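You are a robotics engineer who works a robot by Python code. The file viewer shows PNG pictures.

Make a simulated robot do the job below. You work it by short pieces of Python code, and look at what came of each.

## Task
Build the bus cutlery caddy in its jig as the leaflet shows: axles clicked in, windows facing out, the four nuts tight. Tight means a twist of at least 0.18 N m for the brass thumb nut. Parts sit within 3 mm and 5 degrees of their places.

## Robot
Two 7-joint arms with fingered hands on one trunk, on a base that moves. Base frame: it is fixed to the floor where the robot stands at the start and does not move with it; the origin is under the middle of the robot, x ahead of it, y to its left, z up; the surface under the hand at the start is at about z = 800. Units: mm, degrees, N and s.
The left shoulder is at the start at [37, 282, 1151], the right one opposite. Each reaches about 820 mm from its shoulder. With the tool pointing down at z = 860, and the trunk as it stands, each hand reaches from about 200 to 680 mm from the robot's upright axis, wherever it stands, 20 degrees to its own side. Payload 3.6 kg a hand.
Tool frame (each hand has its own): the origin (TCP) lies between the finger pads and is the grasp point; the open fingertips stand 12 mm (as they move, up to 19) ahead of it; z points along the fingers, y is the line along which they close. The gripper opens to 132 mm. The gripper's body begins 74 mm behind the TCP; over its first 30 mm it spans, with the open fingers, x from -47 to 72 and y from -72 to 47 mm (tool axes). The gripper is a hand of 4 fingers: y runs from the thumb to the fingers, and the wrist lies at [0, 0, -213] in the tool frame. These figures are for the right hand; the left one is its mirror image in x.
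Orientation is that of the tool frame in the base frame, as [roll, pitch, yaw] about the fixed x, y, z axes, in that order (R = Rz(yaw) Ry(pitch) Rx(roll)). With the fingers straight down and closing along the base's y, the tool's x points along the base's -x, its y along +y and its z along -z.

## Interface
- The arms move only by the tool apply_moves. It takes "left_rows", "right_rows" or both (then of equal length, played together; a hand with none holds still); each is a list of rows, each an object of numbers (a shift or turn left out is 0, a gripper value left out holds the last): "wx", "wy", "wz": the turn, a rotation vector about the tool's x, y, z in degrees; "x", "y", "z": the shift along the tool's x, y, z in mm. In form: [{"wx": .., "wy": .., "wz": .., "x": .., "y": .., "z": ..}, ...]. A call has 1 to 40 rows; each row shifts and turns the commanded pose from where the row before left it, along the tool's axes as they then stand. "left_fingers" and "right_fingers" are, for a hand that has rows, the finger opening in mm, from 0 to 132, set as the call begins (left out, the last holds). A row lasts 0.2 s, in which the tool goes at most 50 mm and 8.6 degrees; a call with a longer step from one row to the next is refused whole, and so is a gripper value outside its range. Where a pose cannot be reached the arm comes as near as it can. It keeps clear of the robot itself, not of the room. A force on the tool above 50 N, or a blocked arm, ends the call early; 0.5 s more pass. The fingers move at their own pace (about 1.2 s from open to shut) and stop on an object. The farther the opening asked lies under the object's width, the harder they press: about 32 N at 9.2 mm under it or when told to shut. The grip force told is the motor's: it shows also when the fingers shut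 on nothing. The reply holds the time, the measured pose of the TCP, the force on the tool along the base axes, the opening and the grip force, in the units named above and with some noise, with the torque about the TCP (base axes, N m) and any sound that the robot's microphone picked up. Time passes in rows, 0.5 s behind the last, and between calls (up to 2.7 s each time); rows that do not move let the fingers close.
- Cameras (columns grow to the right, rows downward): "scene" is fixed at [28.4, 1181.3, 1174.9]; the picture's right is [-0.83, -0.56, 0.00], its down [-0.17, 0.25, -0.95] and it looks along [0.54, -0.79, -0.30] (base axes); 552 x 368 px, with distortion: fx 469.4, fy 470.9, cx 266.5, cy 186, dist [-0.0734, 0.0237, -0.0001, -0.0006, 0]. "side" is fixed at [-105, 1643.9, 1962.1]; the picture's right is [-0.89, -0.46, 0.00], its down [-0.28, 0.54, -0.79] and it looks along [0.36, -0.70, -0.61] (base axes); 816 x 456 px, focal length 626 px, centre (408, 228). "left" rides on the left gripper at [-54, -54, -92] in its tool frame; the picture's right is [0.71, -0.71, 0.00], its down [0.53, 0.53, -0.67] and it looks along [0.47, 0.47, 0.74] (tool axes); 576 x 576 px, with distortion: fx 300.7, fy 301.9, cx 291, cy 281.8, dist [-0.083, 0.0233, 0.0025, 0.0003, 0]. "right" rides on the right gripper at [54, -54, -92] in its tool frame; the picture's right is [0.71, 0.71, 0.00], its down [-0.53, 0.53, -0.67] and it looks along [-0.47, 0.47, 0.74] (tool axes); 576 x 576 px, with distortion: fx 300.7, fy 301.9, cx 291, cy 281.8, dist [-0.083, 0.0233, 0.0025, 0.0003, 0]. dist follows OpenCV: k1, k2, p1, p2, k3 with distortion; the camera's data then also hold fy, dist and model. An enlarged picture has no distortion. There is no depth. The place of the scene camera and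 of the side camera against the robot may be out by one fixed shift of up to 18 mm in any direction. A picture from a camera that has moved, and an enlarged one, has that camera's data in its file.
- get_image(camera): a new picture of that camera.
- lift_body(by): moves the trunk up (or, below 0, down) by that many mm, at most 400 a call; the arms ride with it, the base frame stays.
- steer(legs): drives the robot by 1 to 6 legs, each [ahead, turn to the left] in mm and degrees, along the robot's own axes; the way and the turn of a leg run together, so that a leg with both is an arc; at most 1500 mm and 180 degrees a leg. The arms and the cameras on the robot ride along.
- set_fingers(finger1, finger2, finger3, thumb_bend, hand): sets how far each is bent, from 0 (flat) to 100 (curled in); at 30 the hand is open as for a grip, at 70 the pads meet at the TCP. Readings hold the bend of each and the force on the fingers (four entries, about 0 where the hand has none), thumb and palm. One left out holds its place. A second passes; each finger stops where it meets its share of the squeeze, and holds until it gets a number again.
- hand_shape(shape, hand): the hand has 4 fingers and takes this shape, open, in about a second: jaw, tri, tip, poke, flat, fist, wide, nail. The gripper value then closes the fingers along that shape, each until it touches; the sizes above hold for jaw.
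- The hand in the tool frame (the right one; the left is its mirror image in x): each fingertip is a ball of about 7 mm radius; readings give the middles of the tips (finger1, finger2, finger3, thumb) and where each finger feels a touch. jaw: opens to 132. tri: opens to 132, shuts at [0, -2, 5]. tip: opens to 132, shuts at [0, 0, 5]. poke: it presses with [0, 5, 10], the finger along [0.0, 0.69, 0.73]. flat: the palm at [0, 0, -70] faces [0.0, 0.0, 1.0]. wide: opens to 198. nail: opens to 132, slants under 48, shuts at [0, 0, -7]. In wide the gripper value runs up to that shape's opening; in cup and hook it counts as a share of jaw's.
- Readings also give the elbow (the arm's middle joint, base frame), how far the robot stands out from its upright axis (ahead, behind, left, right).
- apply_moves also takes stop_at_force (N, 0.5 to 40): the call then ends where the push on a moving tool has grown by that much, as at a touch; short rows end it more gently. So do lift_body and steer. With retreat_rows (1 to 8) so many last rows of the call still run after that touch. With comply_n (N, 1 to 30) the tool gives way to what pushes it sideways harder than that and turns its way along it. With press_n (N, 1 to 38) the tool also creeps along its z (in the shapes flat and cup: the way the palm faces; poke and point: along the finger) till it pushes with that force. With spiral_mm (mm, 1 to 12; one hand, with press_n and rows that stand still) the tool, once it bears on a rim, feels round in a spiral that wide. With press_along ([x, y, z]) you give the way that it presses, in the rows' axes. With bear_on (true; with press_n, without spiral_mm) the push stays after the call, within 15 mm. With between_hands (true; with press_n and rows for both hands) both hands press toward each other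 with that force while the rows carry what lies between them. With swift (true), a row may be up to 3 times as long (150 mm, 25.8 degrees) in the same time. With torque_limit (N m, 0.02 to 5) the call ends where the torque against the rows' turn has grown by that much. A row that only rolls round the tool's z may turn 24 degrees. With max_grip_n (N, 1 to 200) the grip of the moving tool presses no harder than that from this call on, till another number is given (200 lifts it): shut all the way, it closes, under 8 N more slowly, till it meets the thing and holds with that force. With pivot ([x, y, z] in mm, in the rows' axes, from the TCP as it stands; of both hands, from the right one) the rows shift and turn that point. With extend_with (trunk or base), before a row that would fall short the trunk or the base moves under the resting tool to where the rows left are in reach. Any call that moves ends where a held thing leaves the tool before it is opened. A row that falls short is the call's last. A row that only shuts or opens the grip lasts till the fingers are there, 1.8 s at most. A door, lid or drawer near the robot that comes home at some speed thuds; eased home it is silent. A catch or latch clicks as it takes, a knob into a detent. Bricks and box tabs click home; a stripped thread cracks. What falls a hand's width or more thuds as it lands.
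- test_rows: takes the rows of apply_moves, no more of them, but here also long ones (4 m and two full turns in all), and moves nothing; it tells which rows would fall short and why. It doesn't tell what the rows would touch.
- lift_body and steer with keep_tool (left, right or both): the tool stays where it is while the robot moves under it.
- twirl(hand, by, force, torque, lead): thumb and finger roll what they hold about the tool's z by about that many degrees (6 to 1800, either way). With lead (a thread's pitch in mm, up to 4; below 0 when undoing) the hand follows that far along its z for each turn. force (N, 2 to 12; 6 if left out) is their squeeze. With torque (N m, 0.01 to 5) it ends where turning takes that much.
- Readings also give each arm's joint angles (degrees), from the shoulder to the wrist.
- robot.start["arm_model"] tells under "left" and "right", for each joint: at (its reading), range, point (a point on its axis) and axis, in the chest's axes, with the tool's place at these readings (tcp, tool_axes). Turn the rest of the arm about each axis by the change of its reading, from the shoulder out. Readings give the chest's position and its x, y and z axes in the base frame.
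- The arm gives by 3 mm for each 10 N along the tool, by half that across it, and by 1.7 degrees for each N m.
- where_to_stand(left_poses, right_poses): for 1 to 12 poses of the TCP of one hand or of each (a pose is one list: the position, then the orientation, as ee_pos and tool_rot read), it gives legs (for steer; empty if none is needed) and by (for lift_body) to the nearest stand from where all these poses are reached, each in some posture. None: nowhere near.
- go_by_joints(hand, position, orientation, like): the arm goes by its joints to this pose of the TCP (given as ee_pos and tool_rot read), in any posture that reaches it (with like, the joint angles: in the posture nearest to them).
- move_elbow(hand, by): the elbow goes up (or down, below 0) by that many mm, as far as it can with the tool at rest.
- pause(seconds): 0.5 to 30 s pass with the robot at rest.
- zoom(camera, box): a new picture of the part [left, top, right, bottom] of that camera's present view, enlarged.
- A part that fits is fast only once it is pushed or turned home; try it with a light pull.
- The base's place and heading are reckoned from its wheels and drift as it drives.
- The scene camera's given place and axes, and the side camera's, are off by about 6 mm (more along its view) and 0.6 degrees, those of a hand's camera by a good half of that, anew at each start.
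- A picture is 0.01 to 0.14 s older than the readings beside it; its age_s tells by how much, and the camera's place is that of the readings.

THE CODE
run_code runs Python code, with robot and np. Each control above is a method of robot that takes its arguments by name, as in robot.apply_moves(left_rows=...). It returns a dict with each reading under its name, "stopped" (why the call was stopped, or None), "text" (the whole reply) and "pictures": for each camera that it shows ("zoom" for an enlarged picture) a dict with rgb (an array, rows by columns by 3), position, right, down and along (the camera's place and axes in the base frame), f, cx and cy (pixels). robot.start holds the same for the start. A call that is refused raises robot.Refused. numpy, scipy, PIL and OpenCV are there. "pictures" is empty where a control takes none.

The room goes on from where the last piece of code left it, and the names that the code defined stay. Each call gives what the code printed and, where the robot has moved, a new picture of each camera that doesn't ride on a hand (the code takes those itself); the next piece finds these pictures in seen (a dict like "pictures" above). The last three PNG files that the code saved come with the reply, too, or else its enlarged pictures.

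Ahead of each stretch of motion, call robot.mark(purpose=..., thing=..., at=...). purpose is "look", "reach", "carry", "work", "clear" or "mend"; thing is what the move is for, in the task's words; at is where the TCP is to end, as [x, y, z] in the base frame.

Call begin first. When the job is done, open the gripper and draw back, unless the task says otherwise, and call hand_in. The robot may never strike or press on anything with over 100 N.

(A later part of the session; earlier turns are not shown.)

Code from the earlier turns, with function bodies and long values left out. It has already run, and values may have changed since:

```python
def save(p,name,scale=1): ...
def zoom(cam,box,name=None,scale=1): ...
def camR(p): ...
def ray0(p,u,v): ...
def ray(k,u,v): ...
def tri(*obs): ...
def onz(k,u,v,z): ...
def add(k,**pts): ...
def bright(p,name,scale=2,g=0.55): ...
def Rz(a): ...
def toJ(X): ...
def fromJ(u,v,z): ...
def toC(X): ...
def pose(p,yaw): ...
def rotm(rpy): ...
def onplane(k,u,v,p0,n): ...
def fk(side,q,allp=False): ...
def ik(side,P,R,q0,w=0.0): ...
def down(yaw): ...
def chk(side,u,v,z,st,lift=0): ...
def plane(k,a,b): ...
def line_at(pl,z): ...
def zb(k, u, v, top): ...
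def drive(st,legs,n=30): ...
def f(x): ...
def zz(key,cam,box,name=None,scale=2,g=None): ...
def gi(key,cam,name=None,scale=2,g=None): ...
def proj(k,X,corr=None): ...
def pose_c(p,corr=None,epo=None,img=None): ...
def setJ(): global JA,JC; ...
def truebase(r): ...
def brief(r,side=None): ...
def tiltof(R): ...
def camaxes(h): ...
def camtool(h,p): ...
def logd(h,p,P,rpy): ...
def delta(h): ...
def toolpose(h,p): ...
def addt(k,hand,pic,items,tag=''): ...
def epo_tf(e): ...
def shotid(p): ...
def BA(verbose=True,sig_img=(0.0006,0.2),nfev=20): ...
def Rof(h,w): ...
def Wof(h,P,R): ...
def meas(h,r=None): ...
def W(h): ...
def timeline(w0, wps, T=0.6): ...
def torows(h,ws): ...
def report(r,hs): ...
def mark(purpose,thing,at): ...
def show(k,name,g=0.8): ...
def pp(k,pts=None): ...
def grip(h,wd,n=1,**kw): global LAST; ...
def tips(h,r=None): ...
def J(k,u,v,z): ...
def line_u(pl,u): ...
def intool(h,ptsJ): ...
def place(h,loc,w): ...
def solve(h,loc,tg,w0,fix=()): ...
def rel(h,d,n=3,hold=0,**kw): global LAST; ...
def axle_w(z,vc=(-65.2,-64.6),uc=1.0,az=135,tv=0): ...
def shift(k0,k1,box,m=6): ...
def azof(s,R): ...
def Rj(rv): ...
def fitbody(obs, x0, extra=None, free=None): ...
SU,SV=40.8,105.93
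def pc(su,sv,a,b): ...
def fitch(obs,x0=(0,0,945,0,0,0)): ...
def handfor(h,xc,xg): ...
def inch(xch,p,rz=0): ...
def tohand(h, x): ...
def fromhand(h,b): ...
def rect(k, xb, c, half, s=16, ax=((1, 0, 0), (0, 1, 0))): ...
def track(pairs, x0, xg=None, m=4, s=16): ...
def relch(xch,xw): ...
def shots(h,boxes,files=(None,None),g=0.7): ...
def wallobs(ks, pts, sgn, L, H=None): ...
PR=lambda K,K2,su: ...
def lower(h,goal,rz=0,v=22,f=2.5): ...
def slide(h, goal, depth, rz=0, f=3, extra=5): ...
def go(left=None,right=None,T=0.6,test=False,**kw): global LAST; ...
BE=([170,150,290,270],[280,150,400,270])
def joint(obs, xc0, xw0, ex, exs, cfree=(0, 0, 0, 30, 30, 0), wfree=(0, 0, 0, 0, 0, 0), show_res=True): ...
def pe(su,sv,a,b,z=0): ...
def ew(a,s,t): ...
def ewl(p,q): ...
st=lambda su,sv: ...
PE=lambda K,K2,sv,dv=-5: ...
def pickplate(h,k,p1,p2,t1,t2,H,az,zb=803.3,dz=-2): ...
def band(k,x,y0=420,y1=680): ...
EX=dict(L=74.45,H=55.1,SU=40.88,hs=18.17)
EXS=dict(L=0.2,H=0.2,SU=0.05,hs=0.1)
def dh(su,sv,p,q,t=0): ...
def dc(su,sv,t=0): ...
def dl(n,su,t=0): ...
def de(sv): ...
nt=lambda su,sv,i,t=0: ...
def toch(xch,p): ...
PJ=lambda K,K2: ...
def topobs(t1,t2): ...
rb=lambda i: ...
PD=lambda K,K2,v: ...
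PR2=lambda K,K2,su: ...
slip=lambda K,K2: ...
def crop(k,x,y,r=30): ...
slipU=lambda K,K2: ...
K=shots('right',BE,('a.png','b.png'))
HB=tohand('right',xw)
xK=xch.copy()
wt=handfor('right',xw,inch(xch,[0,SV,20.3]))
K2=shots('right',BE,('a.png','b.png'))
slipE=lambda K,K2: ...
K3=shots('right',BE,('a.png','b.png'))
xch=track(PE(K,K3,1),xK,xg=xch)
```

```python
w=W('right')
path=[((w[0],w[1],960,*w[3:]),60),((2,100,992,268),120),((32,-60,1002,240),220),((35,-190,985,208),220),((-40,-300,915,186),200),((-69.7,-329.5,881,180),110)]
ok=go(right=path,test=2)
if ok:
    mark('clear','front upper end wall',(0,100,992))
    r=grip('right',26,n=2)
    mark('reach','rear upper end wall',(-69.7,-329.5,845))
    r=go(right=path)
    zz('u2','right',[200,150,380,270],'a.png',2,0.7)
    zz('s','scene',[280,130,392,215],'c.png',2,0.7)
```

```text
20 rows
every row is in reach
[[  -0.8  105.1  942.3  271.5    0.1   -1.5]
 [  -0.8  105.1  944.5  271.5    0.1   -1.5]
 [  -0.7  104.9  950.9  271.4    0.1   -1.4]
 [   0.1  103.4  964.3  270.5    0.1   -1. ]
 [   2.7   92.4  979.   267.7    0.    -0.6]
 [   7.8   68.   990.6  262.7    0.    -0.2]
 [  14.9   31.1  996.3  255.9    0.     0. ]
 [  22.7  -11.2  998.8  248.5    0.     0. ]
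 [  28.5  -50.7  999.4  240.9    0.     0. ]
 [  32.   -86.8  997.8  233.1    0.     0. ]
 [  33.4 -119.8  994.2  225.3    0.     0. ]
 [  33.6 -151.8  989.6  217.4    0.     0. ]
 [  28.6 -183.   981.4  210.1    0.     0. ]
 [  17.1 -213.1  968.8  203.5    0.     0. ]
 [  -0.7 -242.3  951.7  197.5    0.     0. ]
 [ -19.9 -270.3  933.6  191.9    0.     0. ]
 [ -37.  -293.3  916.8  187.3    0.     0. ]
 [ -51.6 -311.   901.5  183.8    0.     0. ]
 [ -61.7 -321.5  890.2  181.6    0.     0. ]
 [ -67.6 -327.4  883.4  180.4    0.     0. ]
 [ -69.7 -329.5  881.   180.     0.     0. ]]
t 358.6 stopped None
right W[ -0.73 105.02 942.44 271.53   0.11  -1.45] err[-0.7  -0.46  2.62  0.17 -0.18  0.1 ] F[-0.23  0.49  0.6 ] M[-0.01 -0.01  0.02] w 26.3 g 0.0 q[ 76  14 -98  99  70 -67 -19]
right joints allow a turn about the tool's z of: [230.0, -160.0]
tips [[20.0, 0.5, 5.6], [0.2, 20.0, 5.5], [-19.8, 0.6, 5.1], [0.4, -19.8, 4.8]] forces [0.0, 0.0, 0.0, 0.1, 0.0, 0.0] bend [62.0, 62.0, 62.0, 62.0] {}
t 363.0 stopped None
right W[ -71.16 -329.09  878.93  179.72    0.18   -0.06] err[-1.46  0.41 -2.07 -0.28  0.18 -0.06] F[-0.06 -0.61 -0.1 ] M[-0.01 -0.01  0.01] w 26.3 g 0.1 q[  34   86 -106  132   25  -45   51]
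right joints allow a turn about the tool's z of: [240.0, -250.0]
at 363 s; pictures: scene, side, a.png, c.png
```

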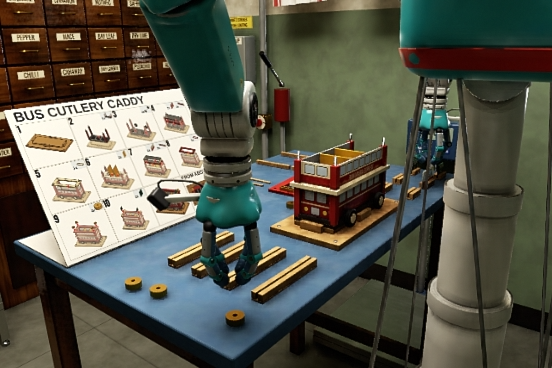

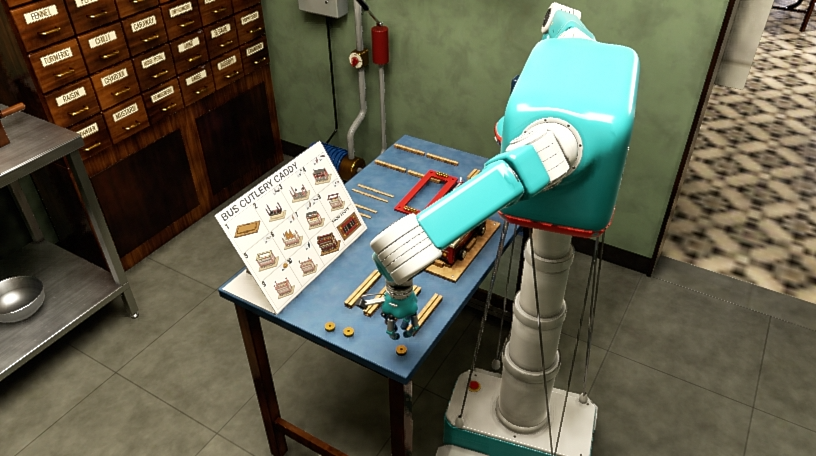

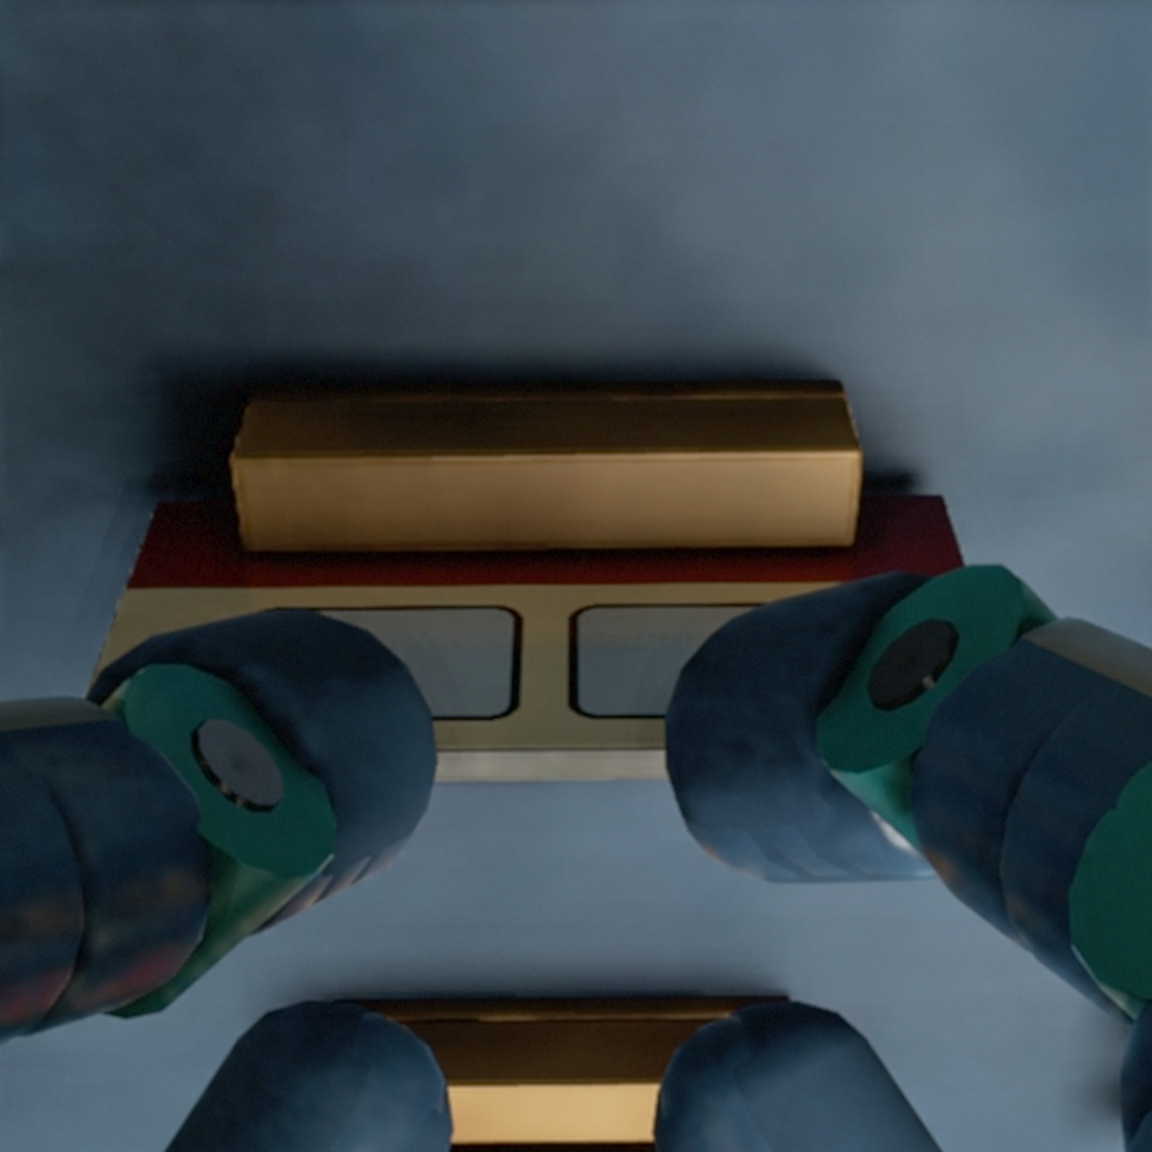

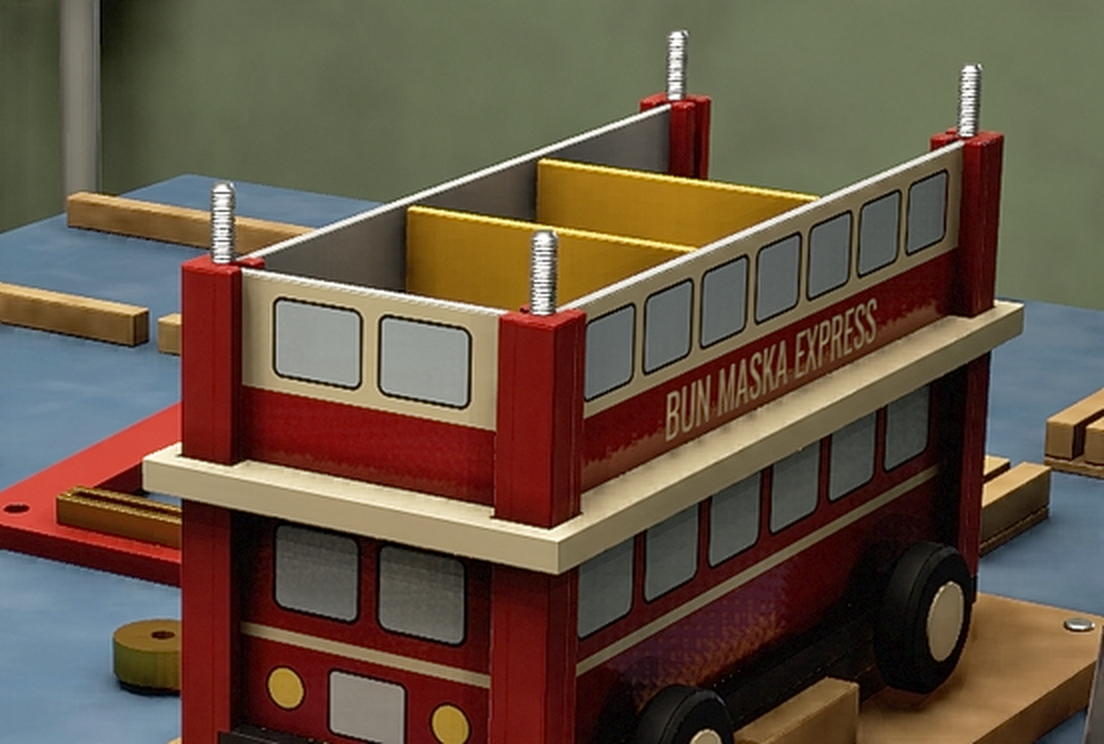

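```python
wp=pickplate('right','u2',(159,503),(942,495),(550,750),(550,781),43.3,180); print(np.round(wp,2), W('right'))
mkpath=lambda w:[((w[0],w[1],883,w[3]),80),((-25,-310,945,197),170),((38,-215,1018,235),200),((22,-150,1030,258),170),((-1,-SV-1,1013,271.2,0.5,-1.6),90)]
ok=go(right=[(wp,60)]+mkpath(wp),test=2)
if ok:
    mark('reach','rear upper end wall',wp[:3])
    r=go(right=[(wp,50)],T=0.4)
    r=grip('right',0,n=2,max_grip_n=25)
```

```text
L 74.16 bottom [ -68.93 -329.59  803.3 ] top [ -67.65 -329.14  846.6 ]
[ -67.65 -329.59  844.6   180.08    0.      0.  ] [ -71.16 -329.09  878.93  179.72    0.18   -0.06]
22 rows
every row is in reach
[[ -71.2 -329.1  878.9  179.7    0.2   -0.1]
 [ -71.  -329.1  876.9  179.7    0.2   -0.1]
 [ -70.4 -329.2  871.5  179.8    0.1   -0.1]
 [ -69.5 -329.3  862.5  179.9    0.1   -0. ]
 [ -68.5 -329.5  855.7  180.     0.    -0. ]
 [ -67.9 -329.5  857.1  180.1    0.    -0. ]
 [ -66.8 -329.2  867.1  180.4    0.    -0. ]
 [ -61.1 -326.6  885.7  182.7    0.     0. ]
 [ -49.8 -321.4  907.7  187.2    0.     0. ]
 [ -34.4 -311.6  930.5  193.8    0.     0. ]
 [ -19.2 -297.8  950.8  201.2    0.     0. ]
 [  -5.5 -280.6  967.5  208.7    0.     0. ]
 [   7.2 -261.5  982.3  216.4    0.     0. ]
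 [  19.7 -242.4  996.9  224.1    0.     0. ]
 [  28.6 -222.7 1009.3  231.7    0.     0. ]
 [  31.8 -202.2 1018.4  239.4    0.     0. ]
 [  29.6 -181.  1024.2  247.     0.    -0. ]
 [  23.8 -161.  1026.1  254.     0.    -0.1]
 [  17.2 -143.1 1025.1  259.9    0.1   -0.4]
 [  10.  -127.6 1021.2  264.9    0.3   -0.8]
 [   4.  -116.3 1016.7  268.3    0.4   -1.3]
 [   0.3 -109.4 1014.   270.4    0.5   -1.5]
 [  -1.  -106.9 1013.   271.2    0.5   -1.6]]
t 364.5 stopped None
right W[ -68.13 -330.15  846.18  180.23    0.36   -0.02] err[-0.47 -0.57  1.58  0.15  0.36 -0.02] F[1.09 0.17 0.6 ] M[-0.03 -0.05  0.02] w 26.3 g 0.1 q[  32   80 -105  125   24  -43   51]
right joints allow a turn about the tool's z of: [240.0, -260.0]
t 366.0 stopped None
right W[ -68.24 -330.54  846.12  180.26    0.31   -0.01] err[-0.58 -0.95  1.52  0.17  0.31 -0.01] F[ 1.    0.06 -0.4 ] M[ 0.   -0.02  0.02] w 4.0 g 25.1 q[  32   80 -105  125   24  -43   51]
right joints allow a turn about the tool's z of: [240.0, -260.0]
tips [[7.2, 0.2, 4.9], [0.2, 8.4, 4.1], [-6.5, 0.1, 4.7], [0.7, -7.4, 4.0]] forces [22.6, 20.7, 24.8, 0.0, 25.6, 0.1] bend [70.0, 70.0, 70.0, 68.0] {'right_touch': [[4.8, 2.2, 6.8], [1.5, 5.3, 5.9], [-5.3, -1.5, 6.2], [-1.5, -3.7, 3.8]]}
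at 366 s; pictures: scene, side
```

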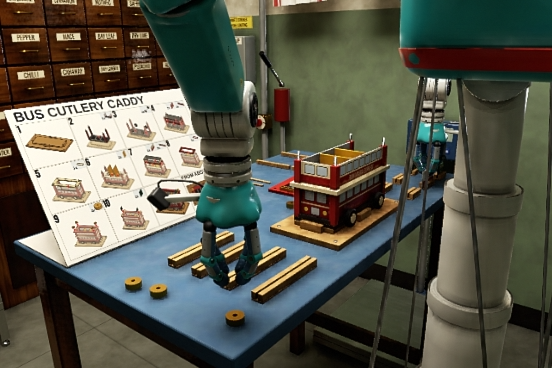

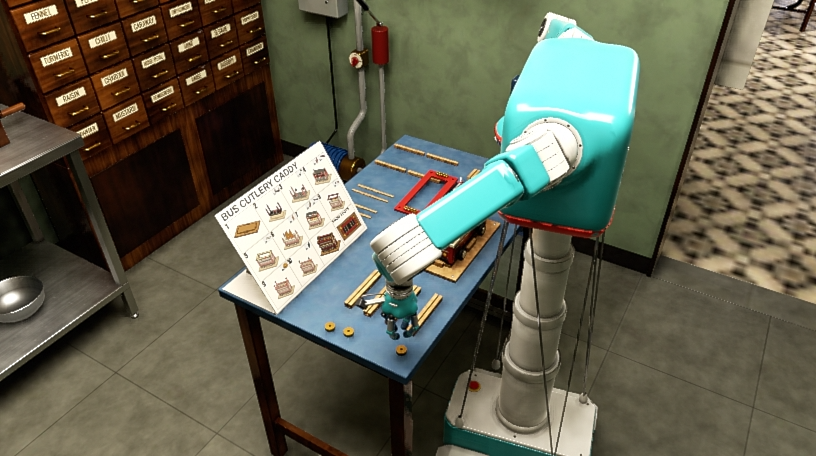

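```python
mark('carry','rear upper end wall',(0.3,-SV-1,943))
r=go(right=mkpath(W('right')))
K=shots('right',BE,('a.png','b.png'))
zz('r_top','right',[240,240,336,336]); t1=band('r_top',520); t2=band('r_top',900); print(t1,t2)
zz('s','scene',[325,90,417,151],'c.png',2,0.7)
```

```text
t 370.3 stopped None
right W[  -1.05 -106.12 1012.83  271.12    0.04   -1.68] err[-0.05  0.81 -0.17 -0.08 -0.46 -0.08] F[-0.27 -0.52 -0.7 ] M[-0.01  0.01  0.  ] w 3.7 g 25.1 q[  76   56 -103  140   61  -67  -19]
right joints allow a turn about the tool's z of: [220.0, -190.0]
((520, 498.5), (520, 552.5)) ((900, 504.5), (900, 558.5))
at 370 s; pictures: scene, side, a.png, b.png, c.png
```

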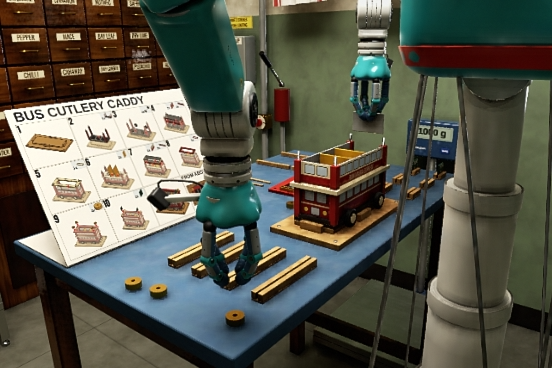

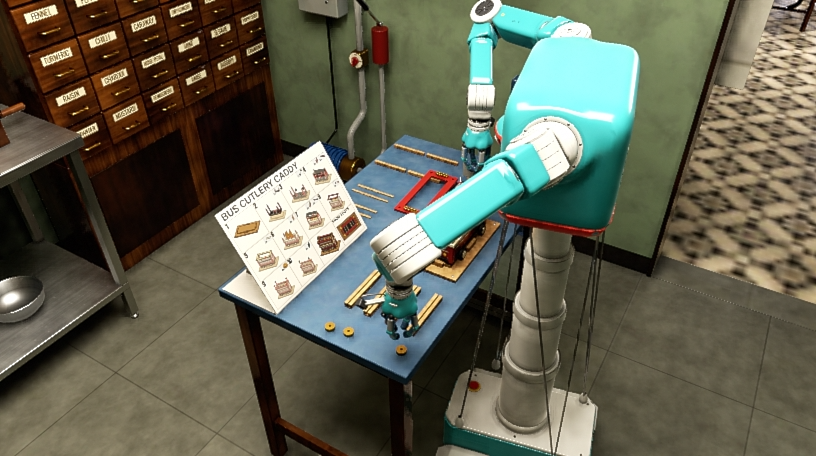

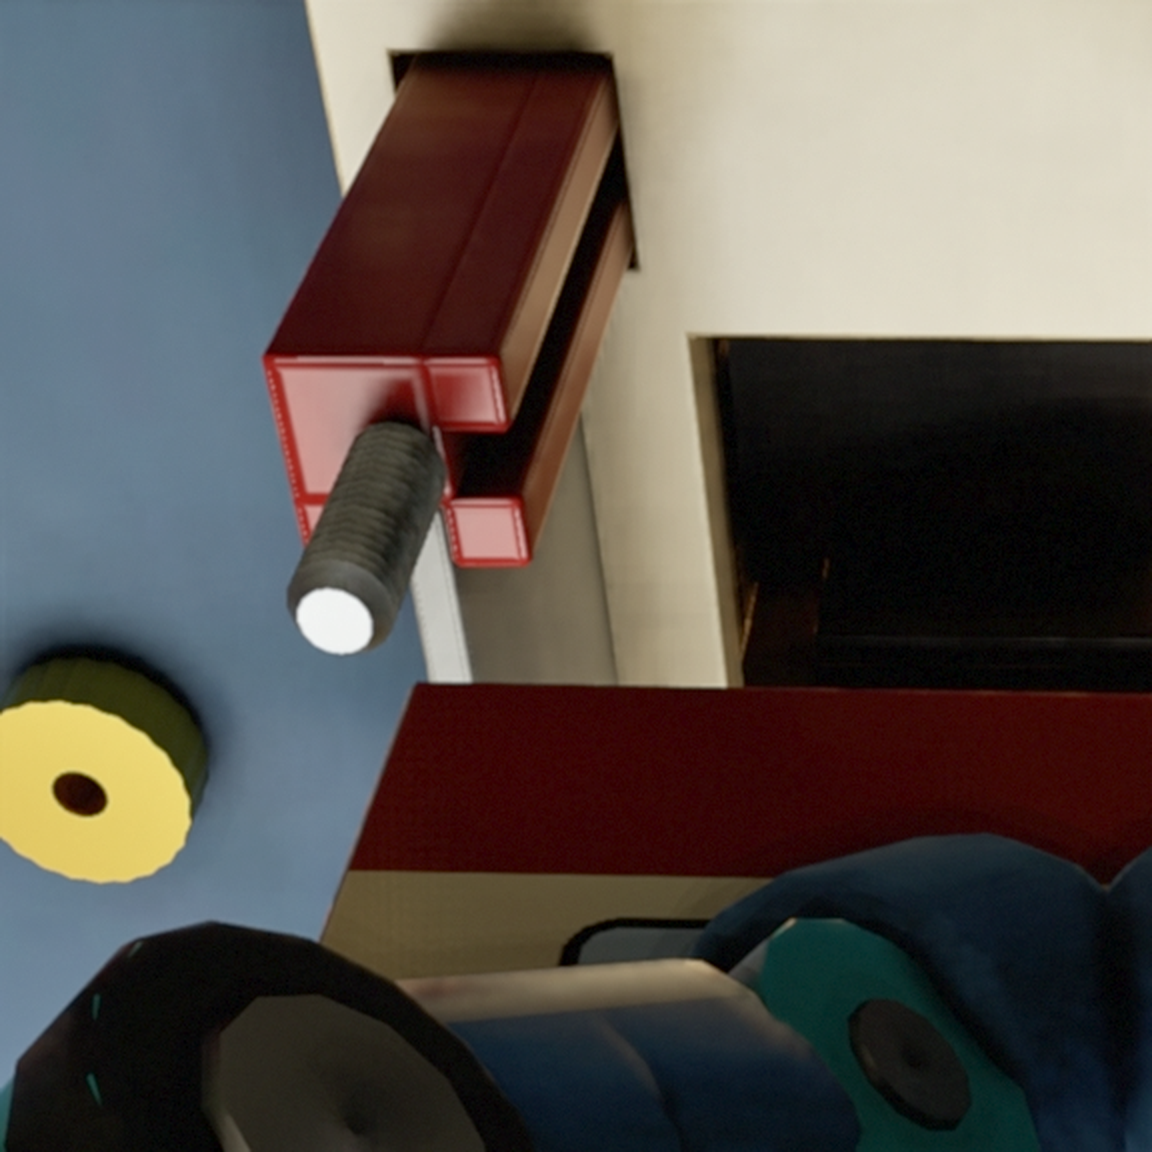

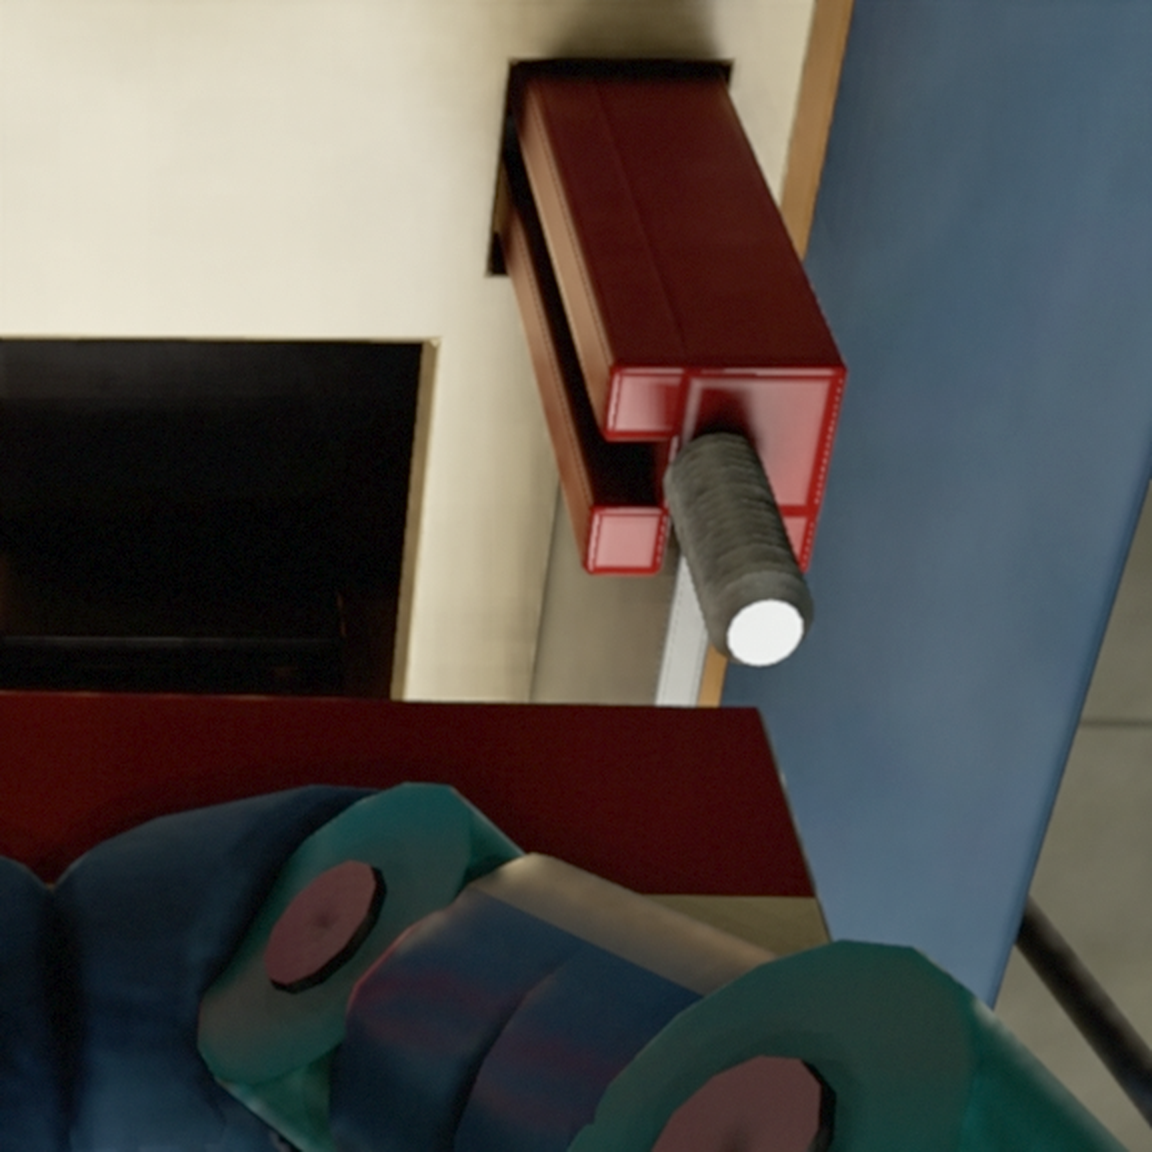

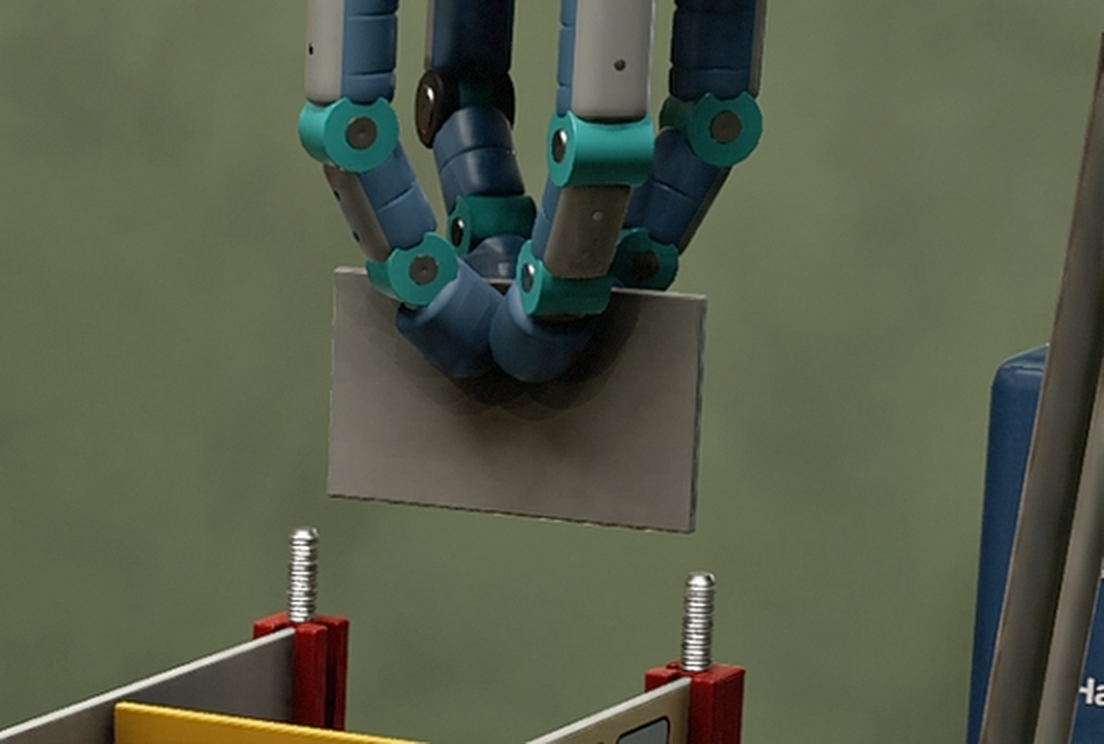

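```python
a,b=K
obs=[('c',a,p,pe(1,-1,*q)) for p,q in [((263,356),(6.8,-6.8)),((501,358),(-6.8,-6.8)),((511,431),(-6.8,-2.25)),((523,498),(-6.8,2.25)),((532,566),(-6.8,6.8)),((454,566),(-2.25,6.8))]]
obs+=[('c',b,p,pe(-1,-1,*q)) for p,q in [((612,366),(6.8,-6.8)),((847,368),(-6.8,-6.8)),((602,440),(6.8,-2.25)),((592,507),(6.8,2.25)),((583,574),(6.8,6.8)),((660,574),(2.25,6.8))]]
obs+=[('c',a,(335,621),st(1,-1)),('c',b,(765,633),st(-1,-1))]
obs+=[('w',a,(415,683),ew(1,-1,0)),('w',b,(758,708),ew(-1,-1,0)),('w',a,(322,937),ewl((1,-1,0),(1,-1,1))),('w',b,(830,937),ewl((-1,-1,0),(-1,-1,1)))]+topobs(t1,t2)
obs+=[('w','s',(335,270),ew(1,1,1)),('w','s',(328,496),ew(1,1,0)),('w','s',(690,533),ew(-1,1,0)),('w','s',(702,298),ew(-1,1,1)),('c','s',(305,530),st(1,-1)),('c','s',(701,574),st(-1,-1))]
xch,xw=joint(obs,[0,-1,946,0,0,0.2],[0,-106,971,0,0,0],EX,EXS)
xch[3:5]=0; HB=tohand('right',xw); xK=xch.copy()
wt=handfor('right',xw,inch(xch,[0,-SV,20.3])); print(wt.round(2), W('right'))
```

```text
chassis [  0.42   0.05 946.58   0.     0.     0.33] part [  -1.1  -104.88  972.3    -0.17    0.27   -0.15] {'L': np.float64(74.49), 'H': np.float64(43.19), 'SU': np.float64(40.92), 'hs': np.float64(18.13)} off [-1.61  0.11 -0.89]
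rel [  -2.13 -104.91   25.73   -0.17    0.27   -0.49] sd [0.04 0.13 0.19 0.18 0.11 0.11]
[[1, -1], [-3, -1], [-1, -1], [-2, 1], [0, 0], [4, 0], [1, 0], [-1, 0], [1, -2], [1, 0], [1, 0], [-3, 1], [2, 1], [-2, 0], [0, 0], [2, -1], [0], [1], [-5], [-5], [6], [6], [0, 1], [0, -1], [-1, 1], [-1, 1], [0, -2], [0, -1]]
[   0.9  -107.24 1007.4   271.61   -0.22   -1.85] [  -1.05 -106.12 1012.83  271.12    0.04   -1.68]
at 370 s; pictures: none, as the robot has not moved
```

```python
r=go(right=[(tuple(wt),20)],T=0.4)
K2=shots('right',BE,('a.png','b.png'))
xch=track(PE(K,K2,-1),xK)
print(relch(xch,fromhand('right',HB)).round(2))
```

```text
t 371.6 stopped None
right W[   0.29 -107.52 1006.72  271.54    0.09   -1.61] err[-0.61 -0.27 -0.68 -0.08  0.31  0.24] F[ 0.51 -0.07  0.1 ] M[-0.03 -0.02 -0.01] w 3.7 g 24.8 q[  75   56 -103  139   61  -66  -20]
right joints allow a turn about the tool's z of: [220.0, -190.0]
chassis [ -0.48  -0.53 946.24   0.     0.     0.33] match [0.99, 0.99]
[   0.07 -105.8    19.96   -0.24    0.32   -0.07]
at 372 s; pictures: scene, side, a.png, b.png
```

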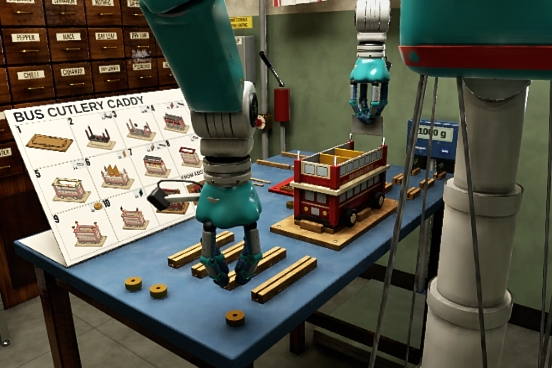

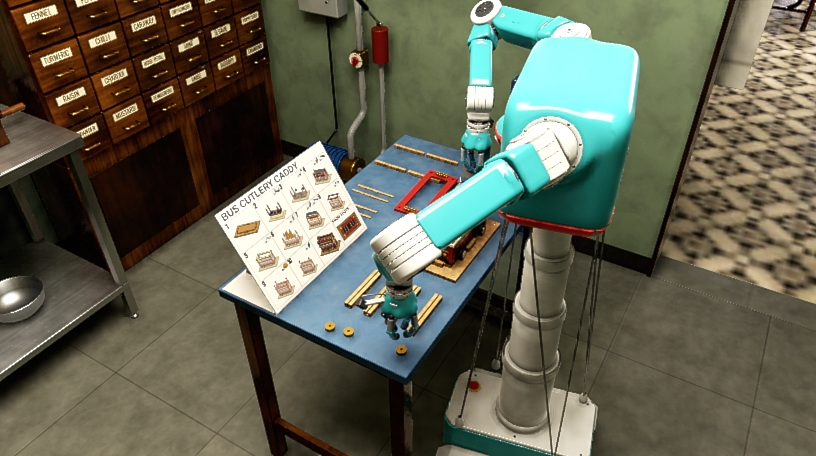

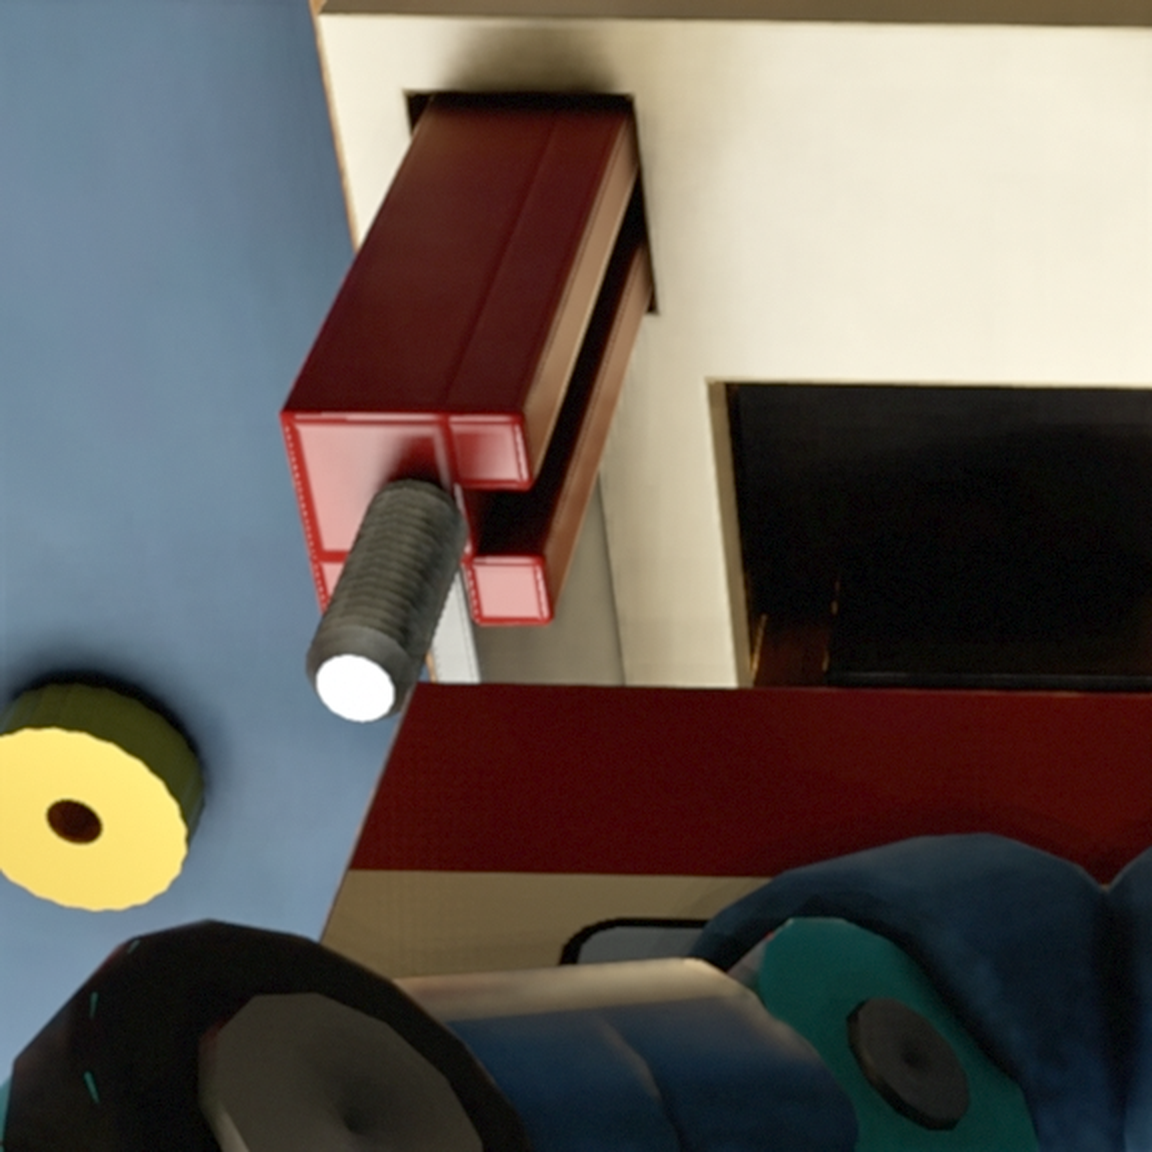

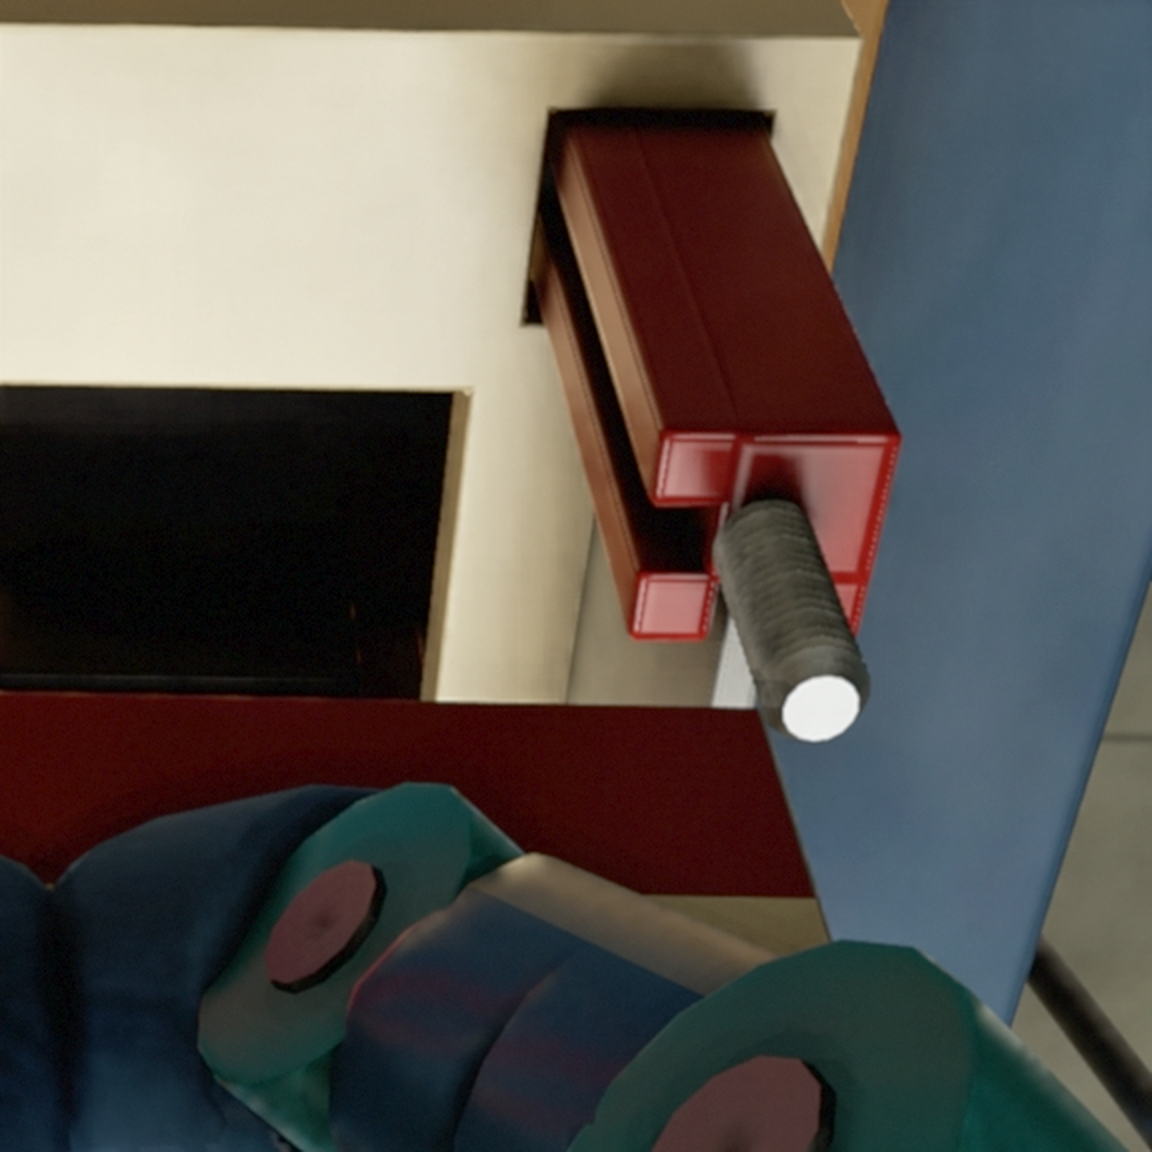

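```python
r=lower('right',[0,-SV,3.0])
K3=shots('right',BE,('a.png','b.png'))
xch=track(PE(K,K3,-1),xK,xg=xch)
e=relch(xch,fromhand('right',HB)); print(e.round(2))
if r['stopped'] is None and abs(e[0])<0.7 and abs(e[1]+SV)<0.6 and abs(e[5])<0.7 and abs(xch[5]-0.3)<0.6:
    r=slide('right',[0,-SV,1.0],44,extra=0,f=2.5)
    print(relch(xch,fromhand('right',HB)).round(2))
zz('s','scene',[315,115,407,176],'c.png',2,0.7)
```

```text
move [ -0.29  -0.3  -16.96   0.08  -0.31  -0.24]
t 373.5 stopped None
right W[   1.44 -108.15  989.08  271.51   -0.25   -1.94] err[ 1.44 -0.33 -0.68 -0.1  -0.03 -0.09] F[-0.34 -0.92  0.3 ] M[ 0.01 -0.01  0.02] w 3.7 g 25.2 q[  73   55 -104  137   57  -66  -20]
right joints allow a turn about the tool's z of: [230.0, -200.0]
chassis [  0.45  -1.19 945.94   0.     0.     0.29] match [0.82, 0.77]
[   0.61 -105.53    2.62    0.09   -0.02   -0.06]
move [-0.59 -0.33 -1.62  0.06  0.03  0.09]
t 377.0 stopped None
right W[   1.16 -108.36  942.48  271.55   -0.27   -2.01] err[ 0.31  0.12  0.02 -0.02 -0.05 -0.16] F[1.11 1.47 0.2 ] M[-0.01 -0.01  0.  ] w 3.7 g 25.2 q[  67   51 -107  131   51  -63  -20]
right joints allow a turn about the tool's z of: [250.0, -200.0]
[   0.35 -105.7   -43.97    0.16   -0.05   -0.02]
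at 377 s; pictures: scene, side, a.png, b.png, c.png
```

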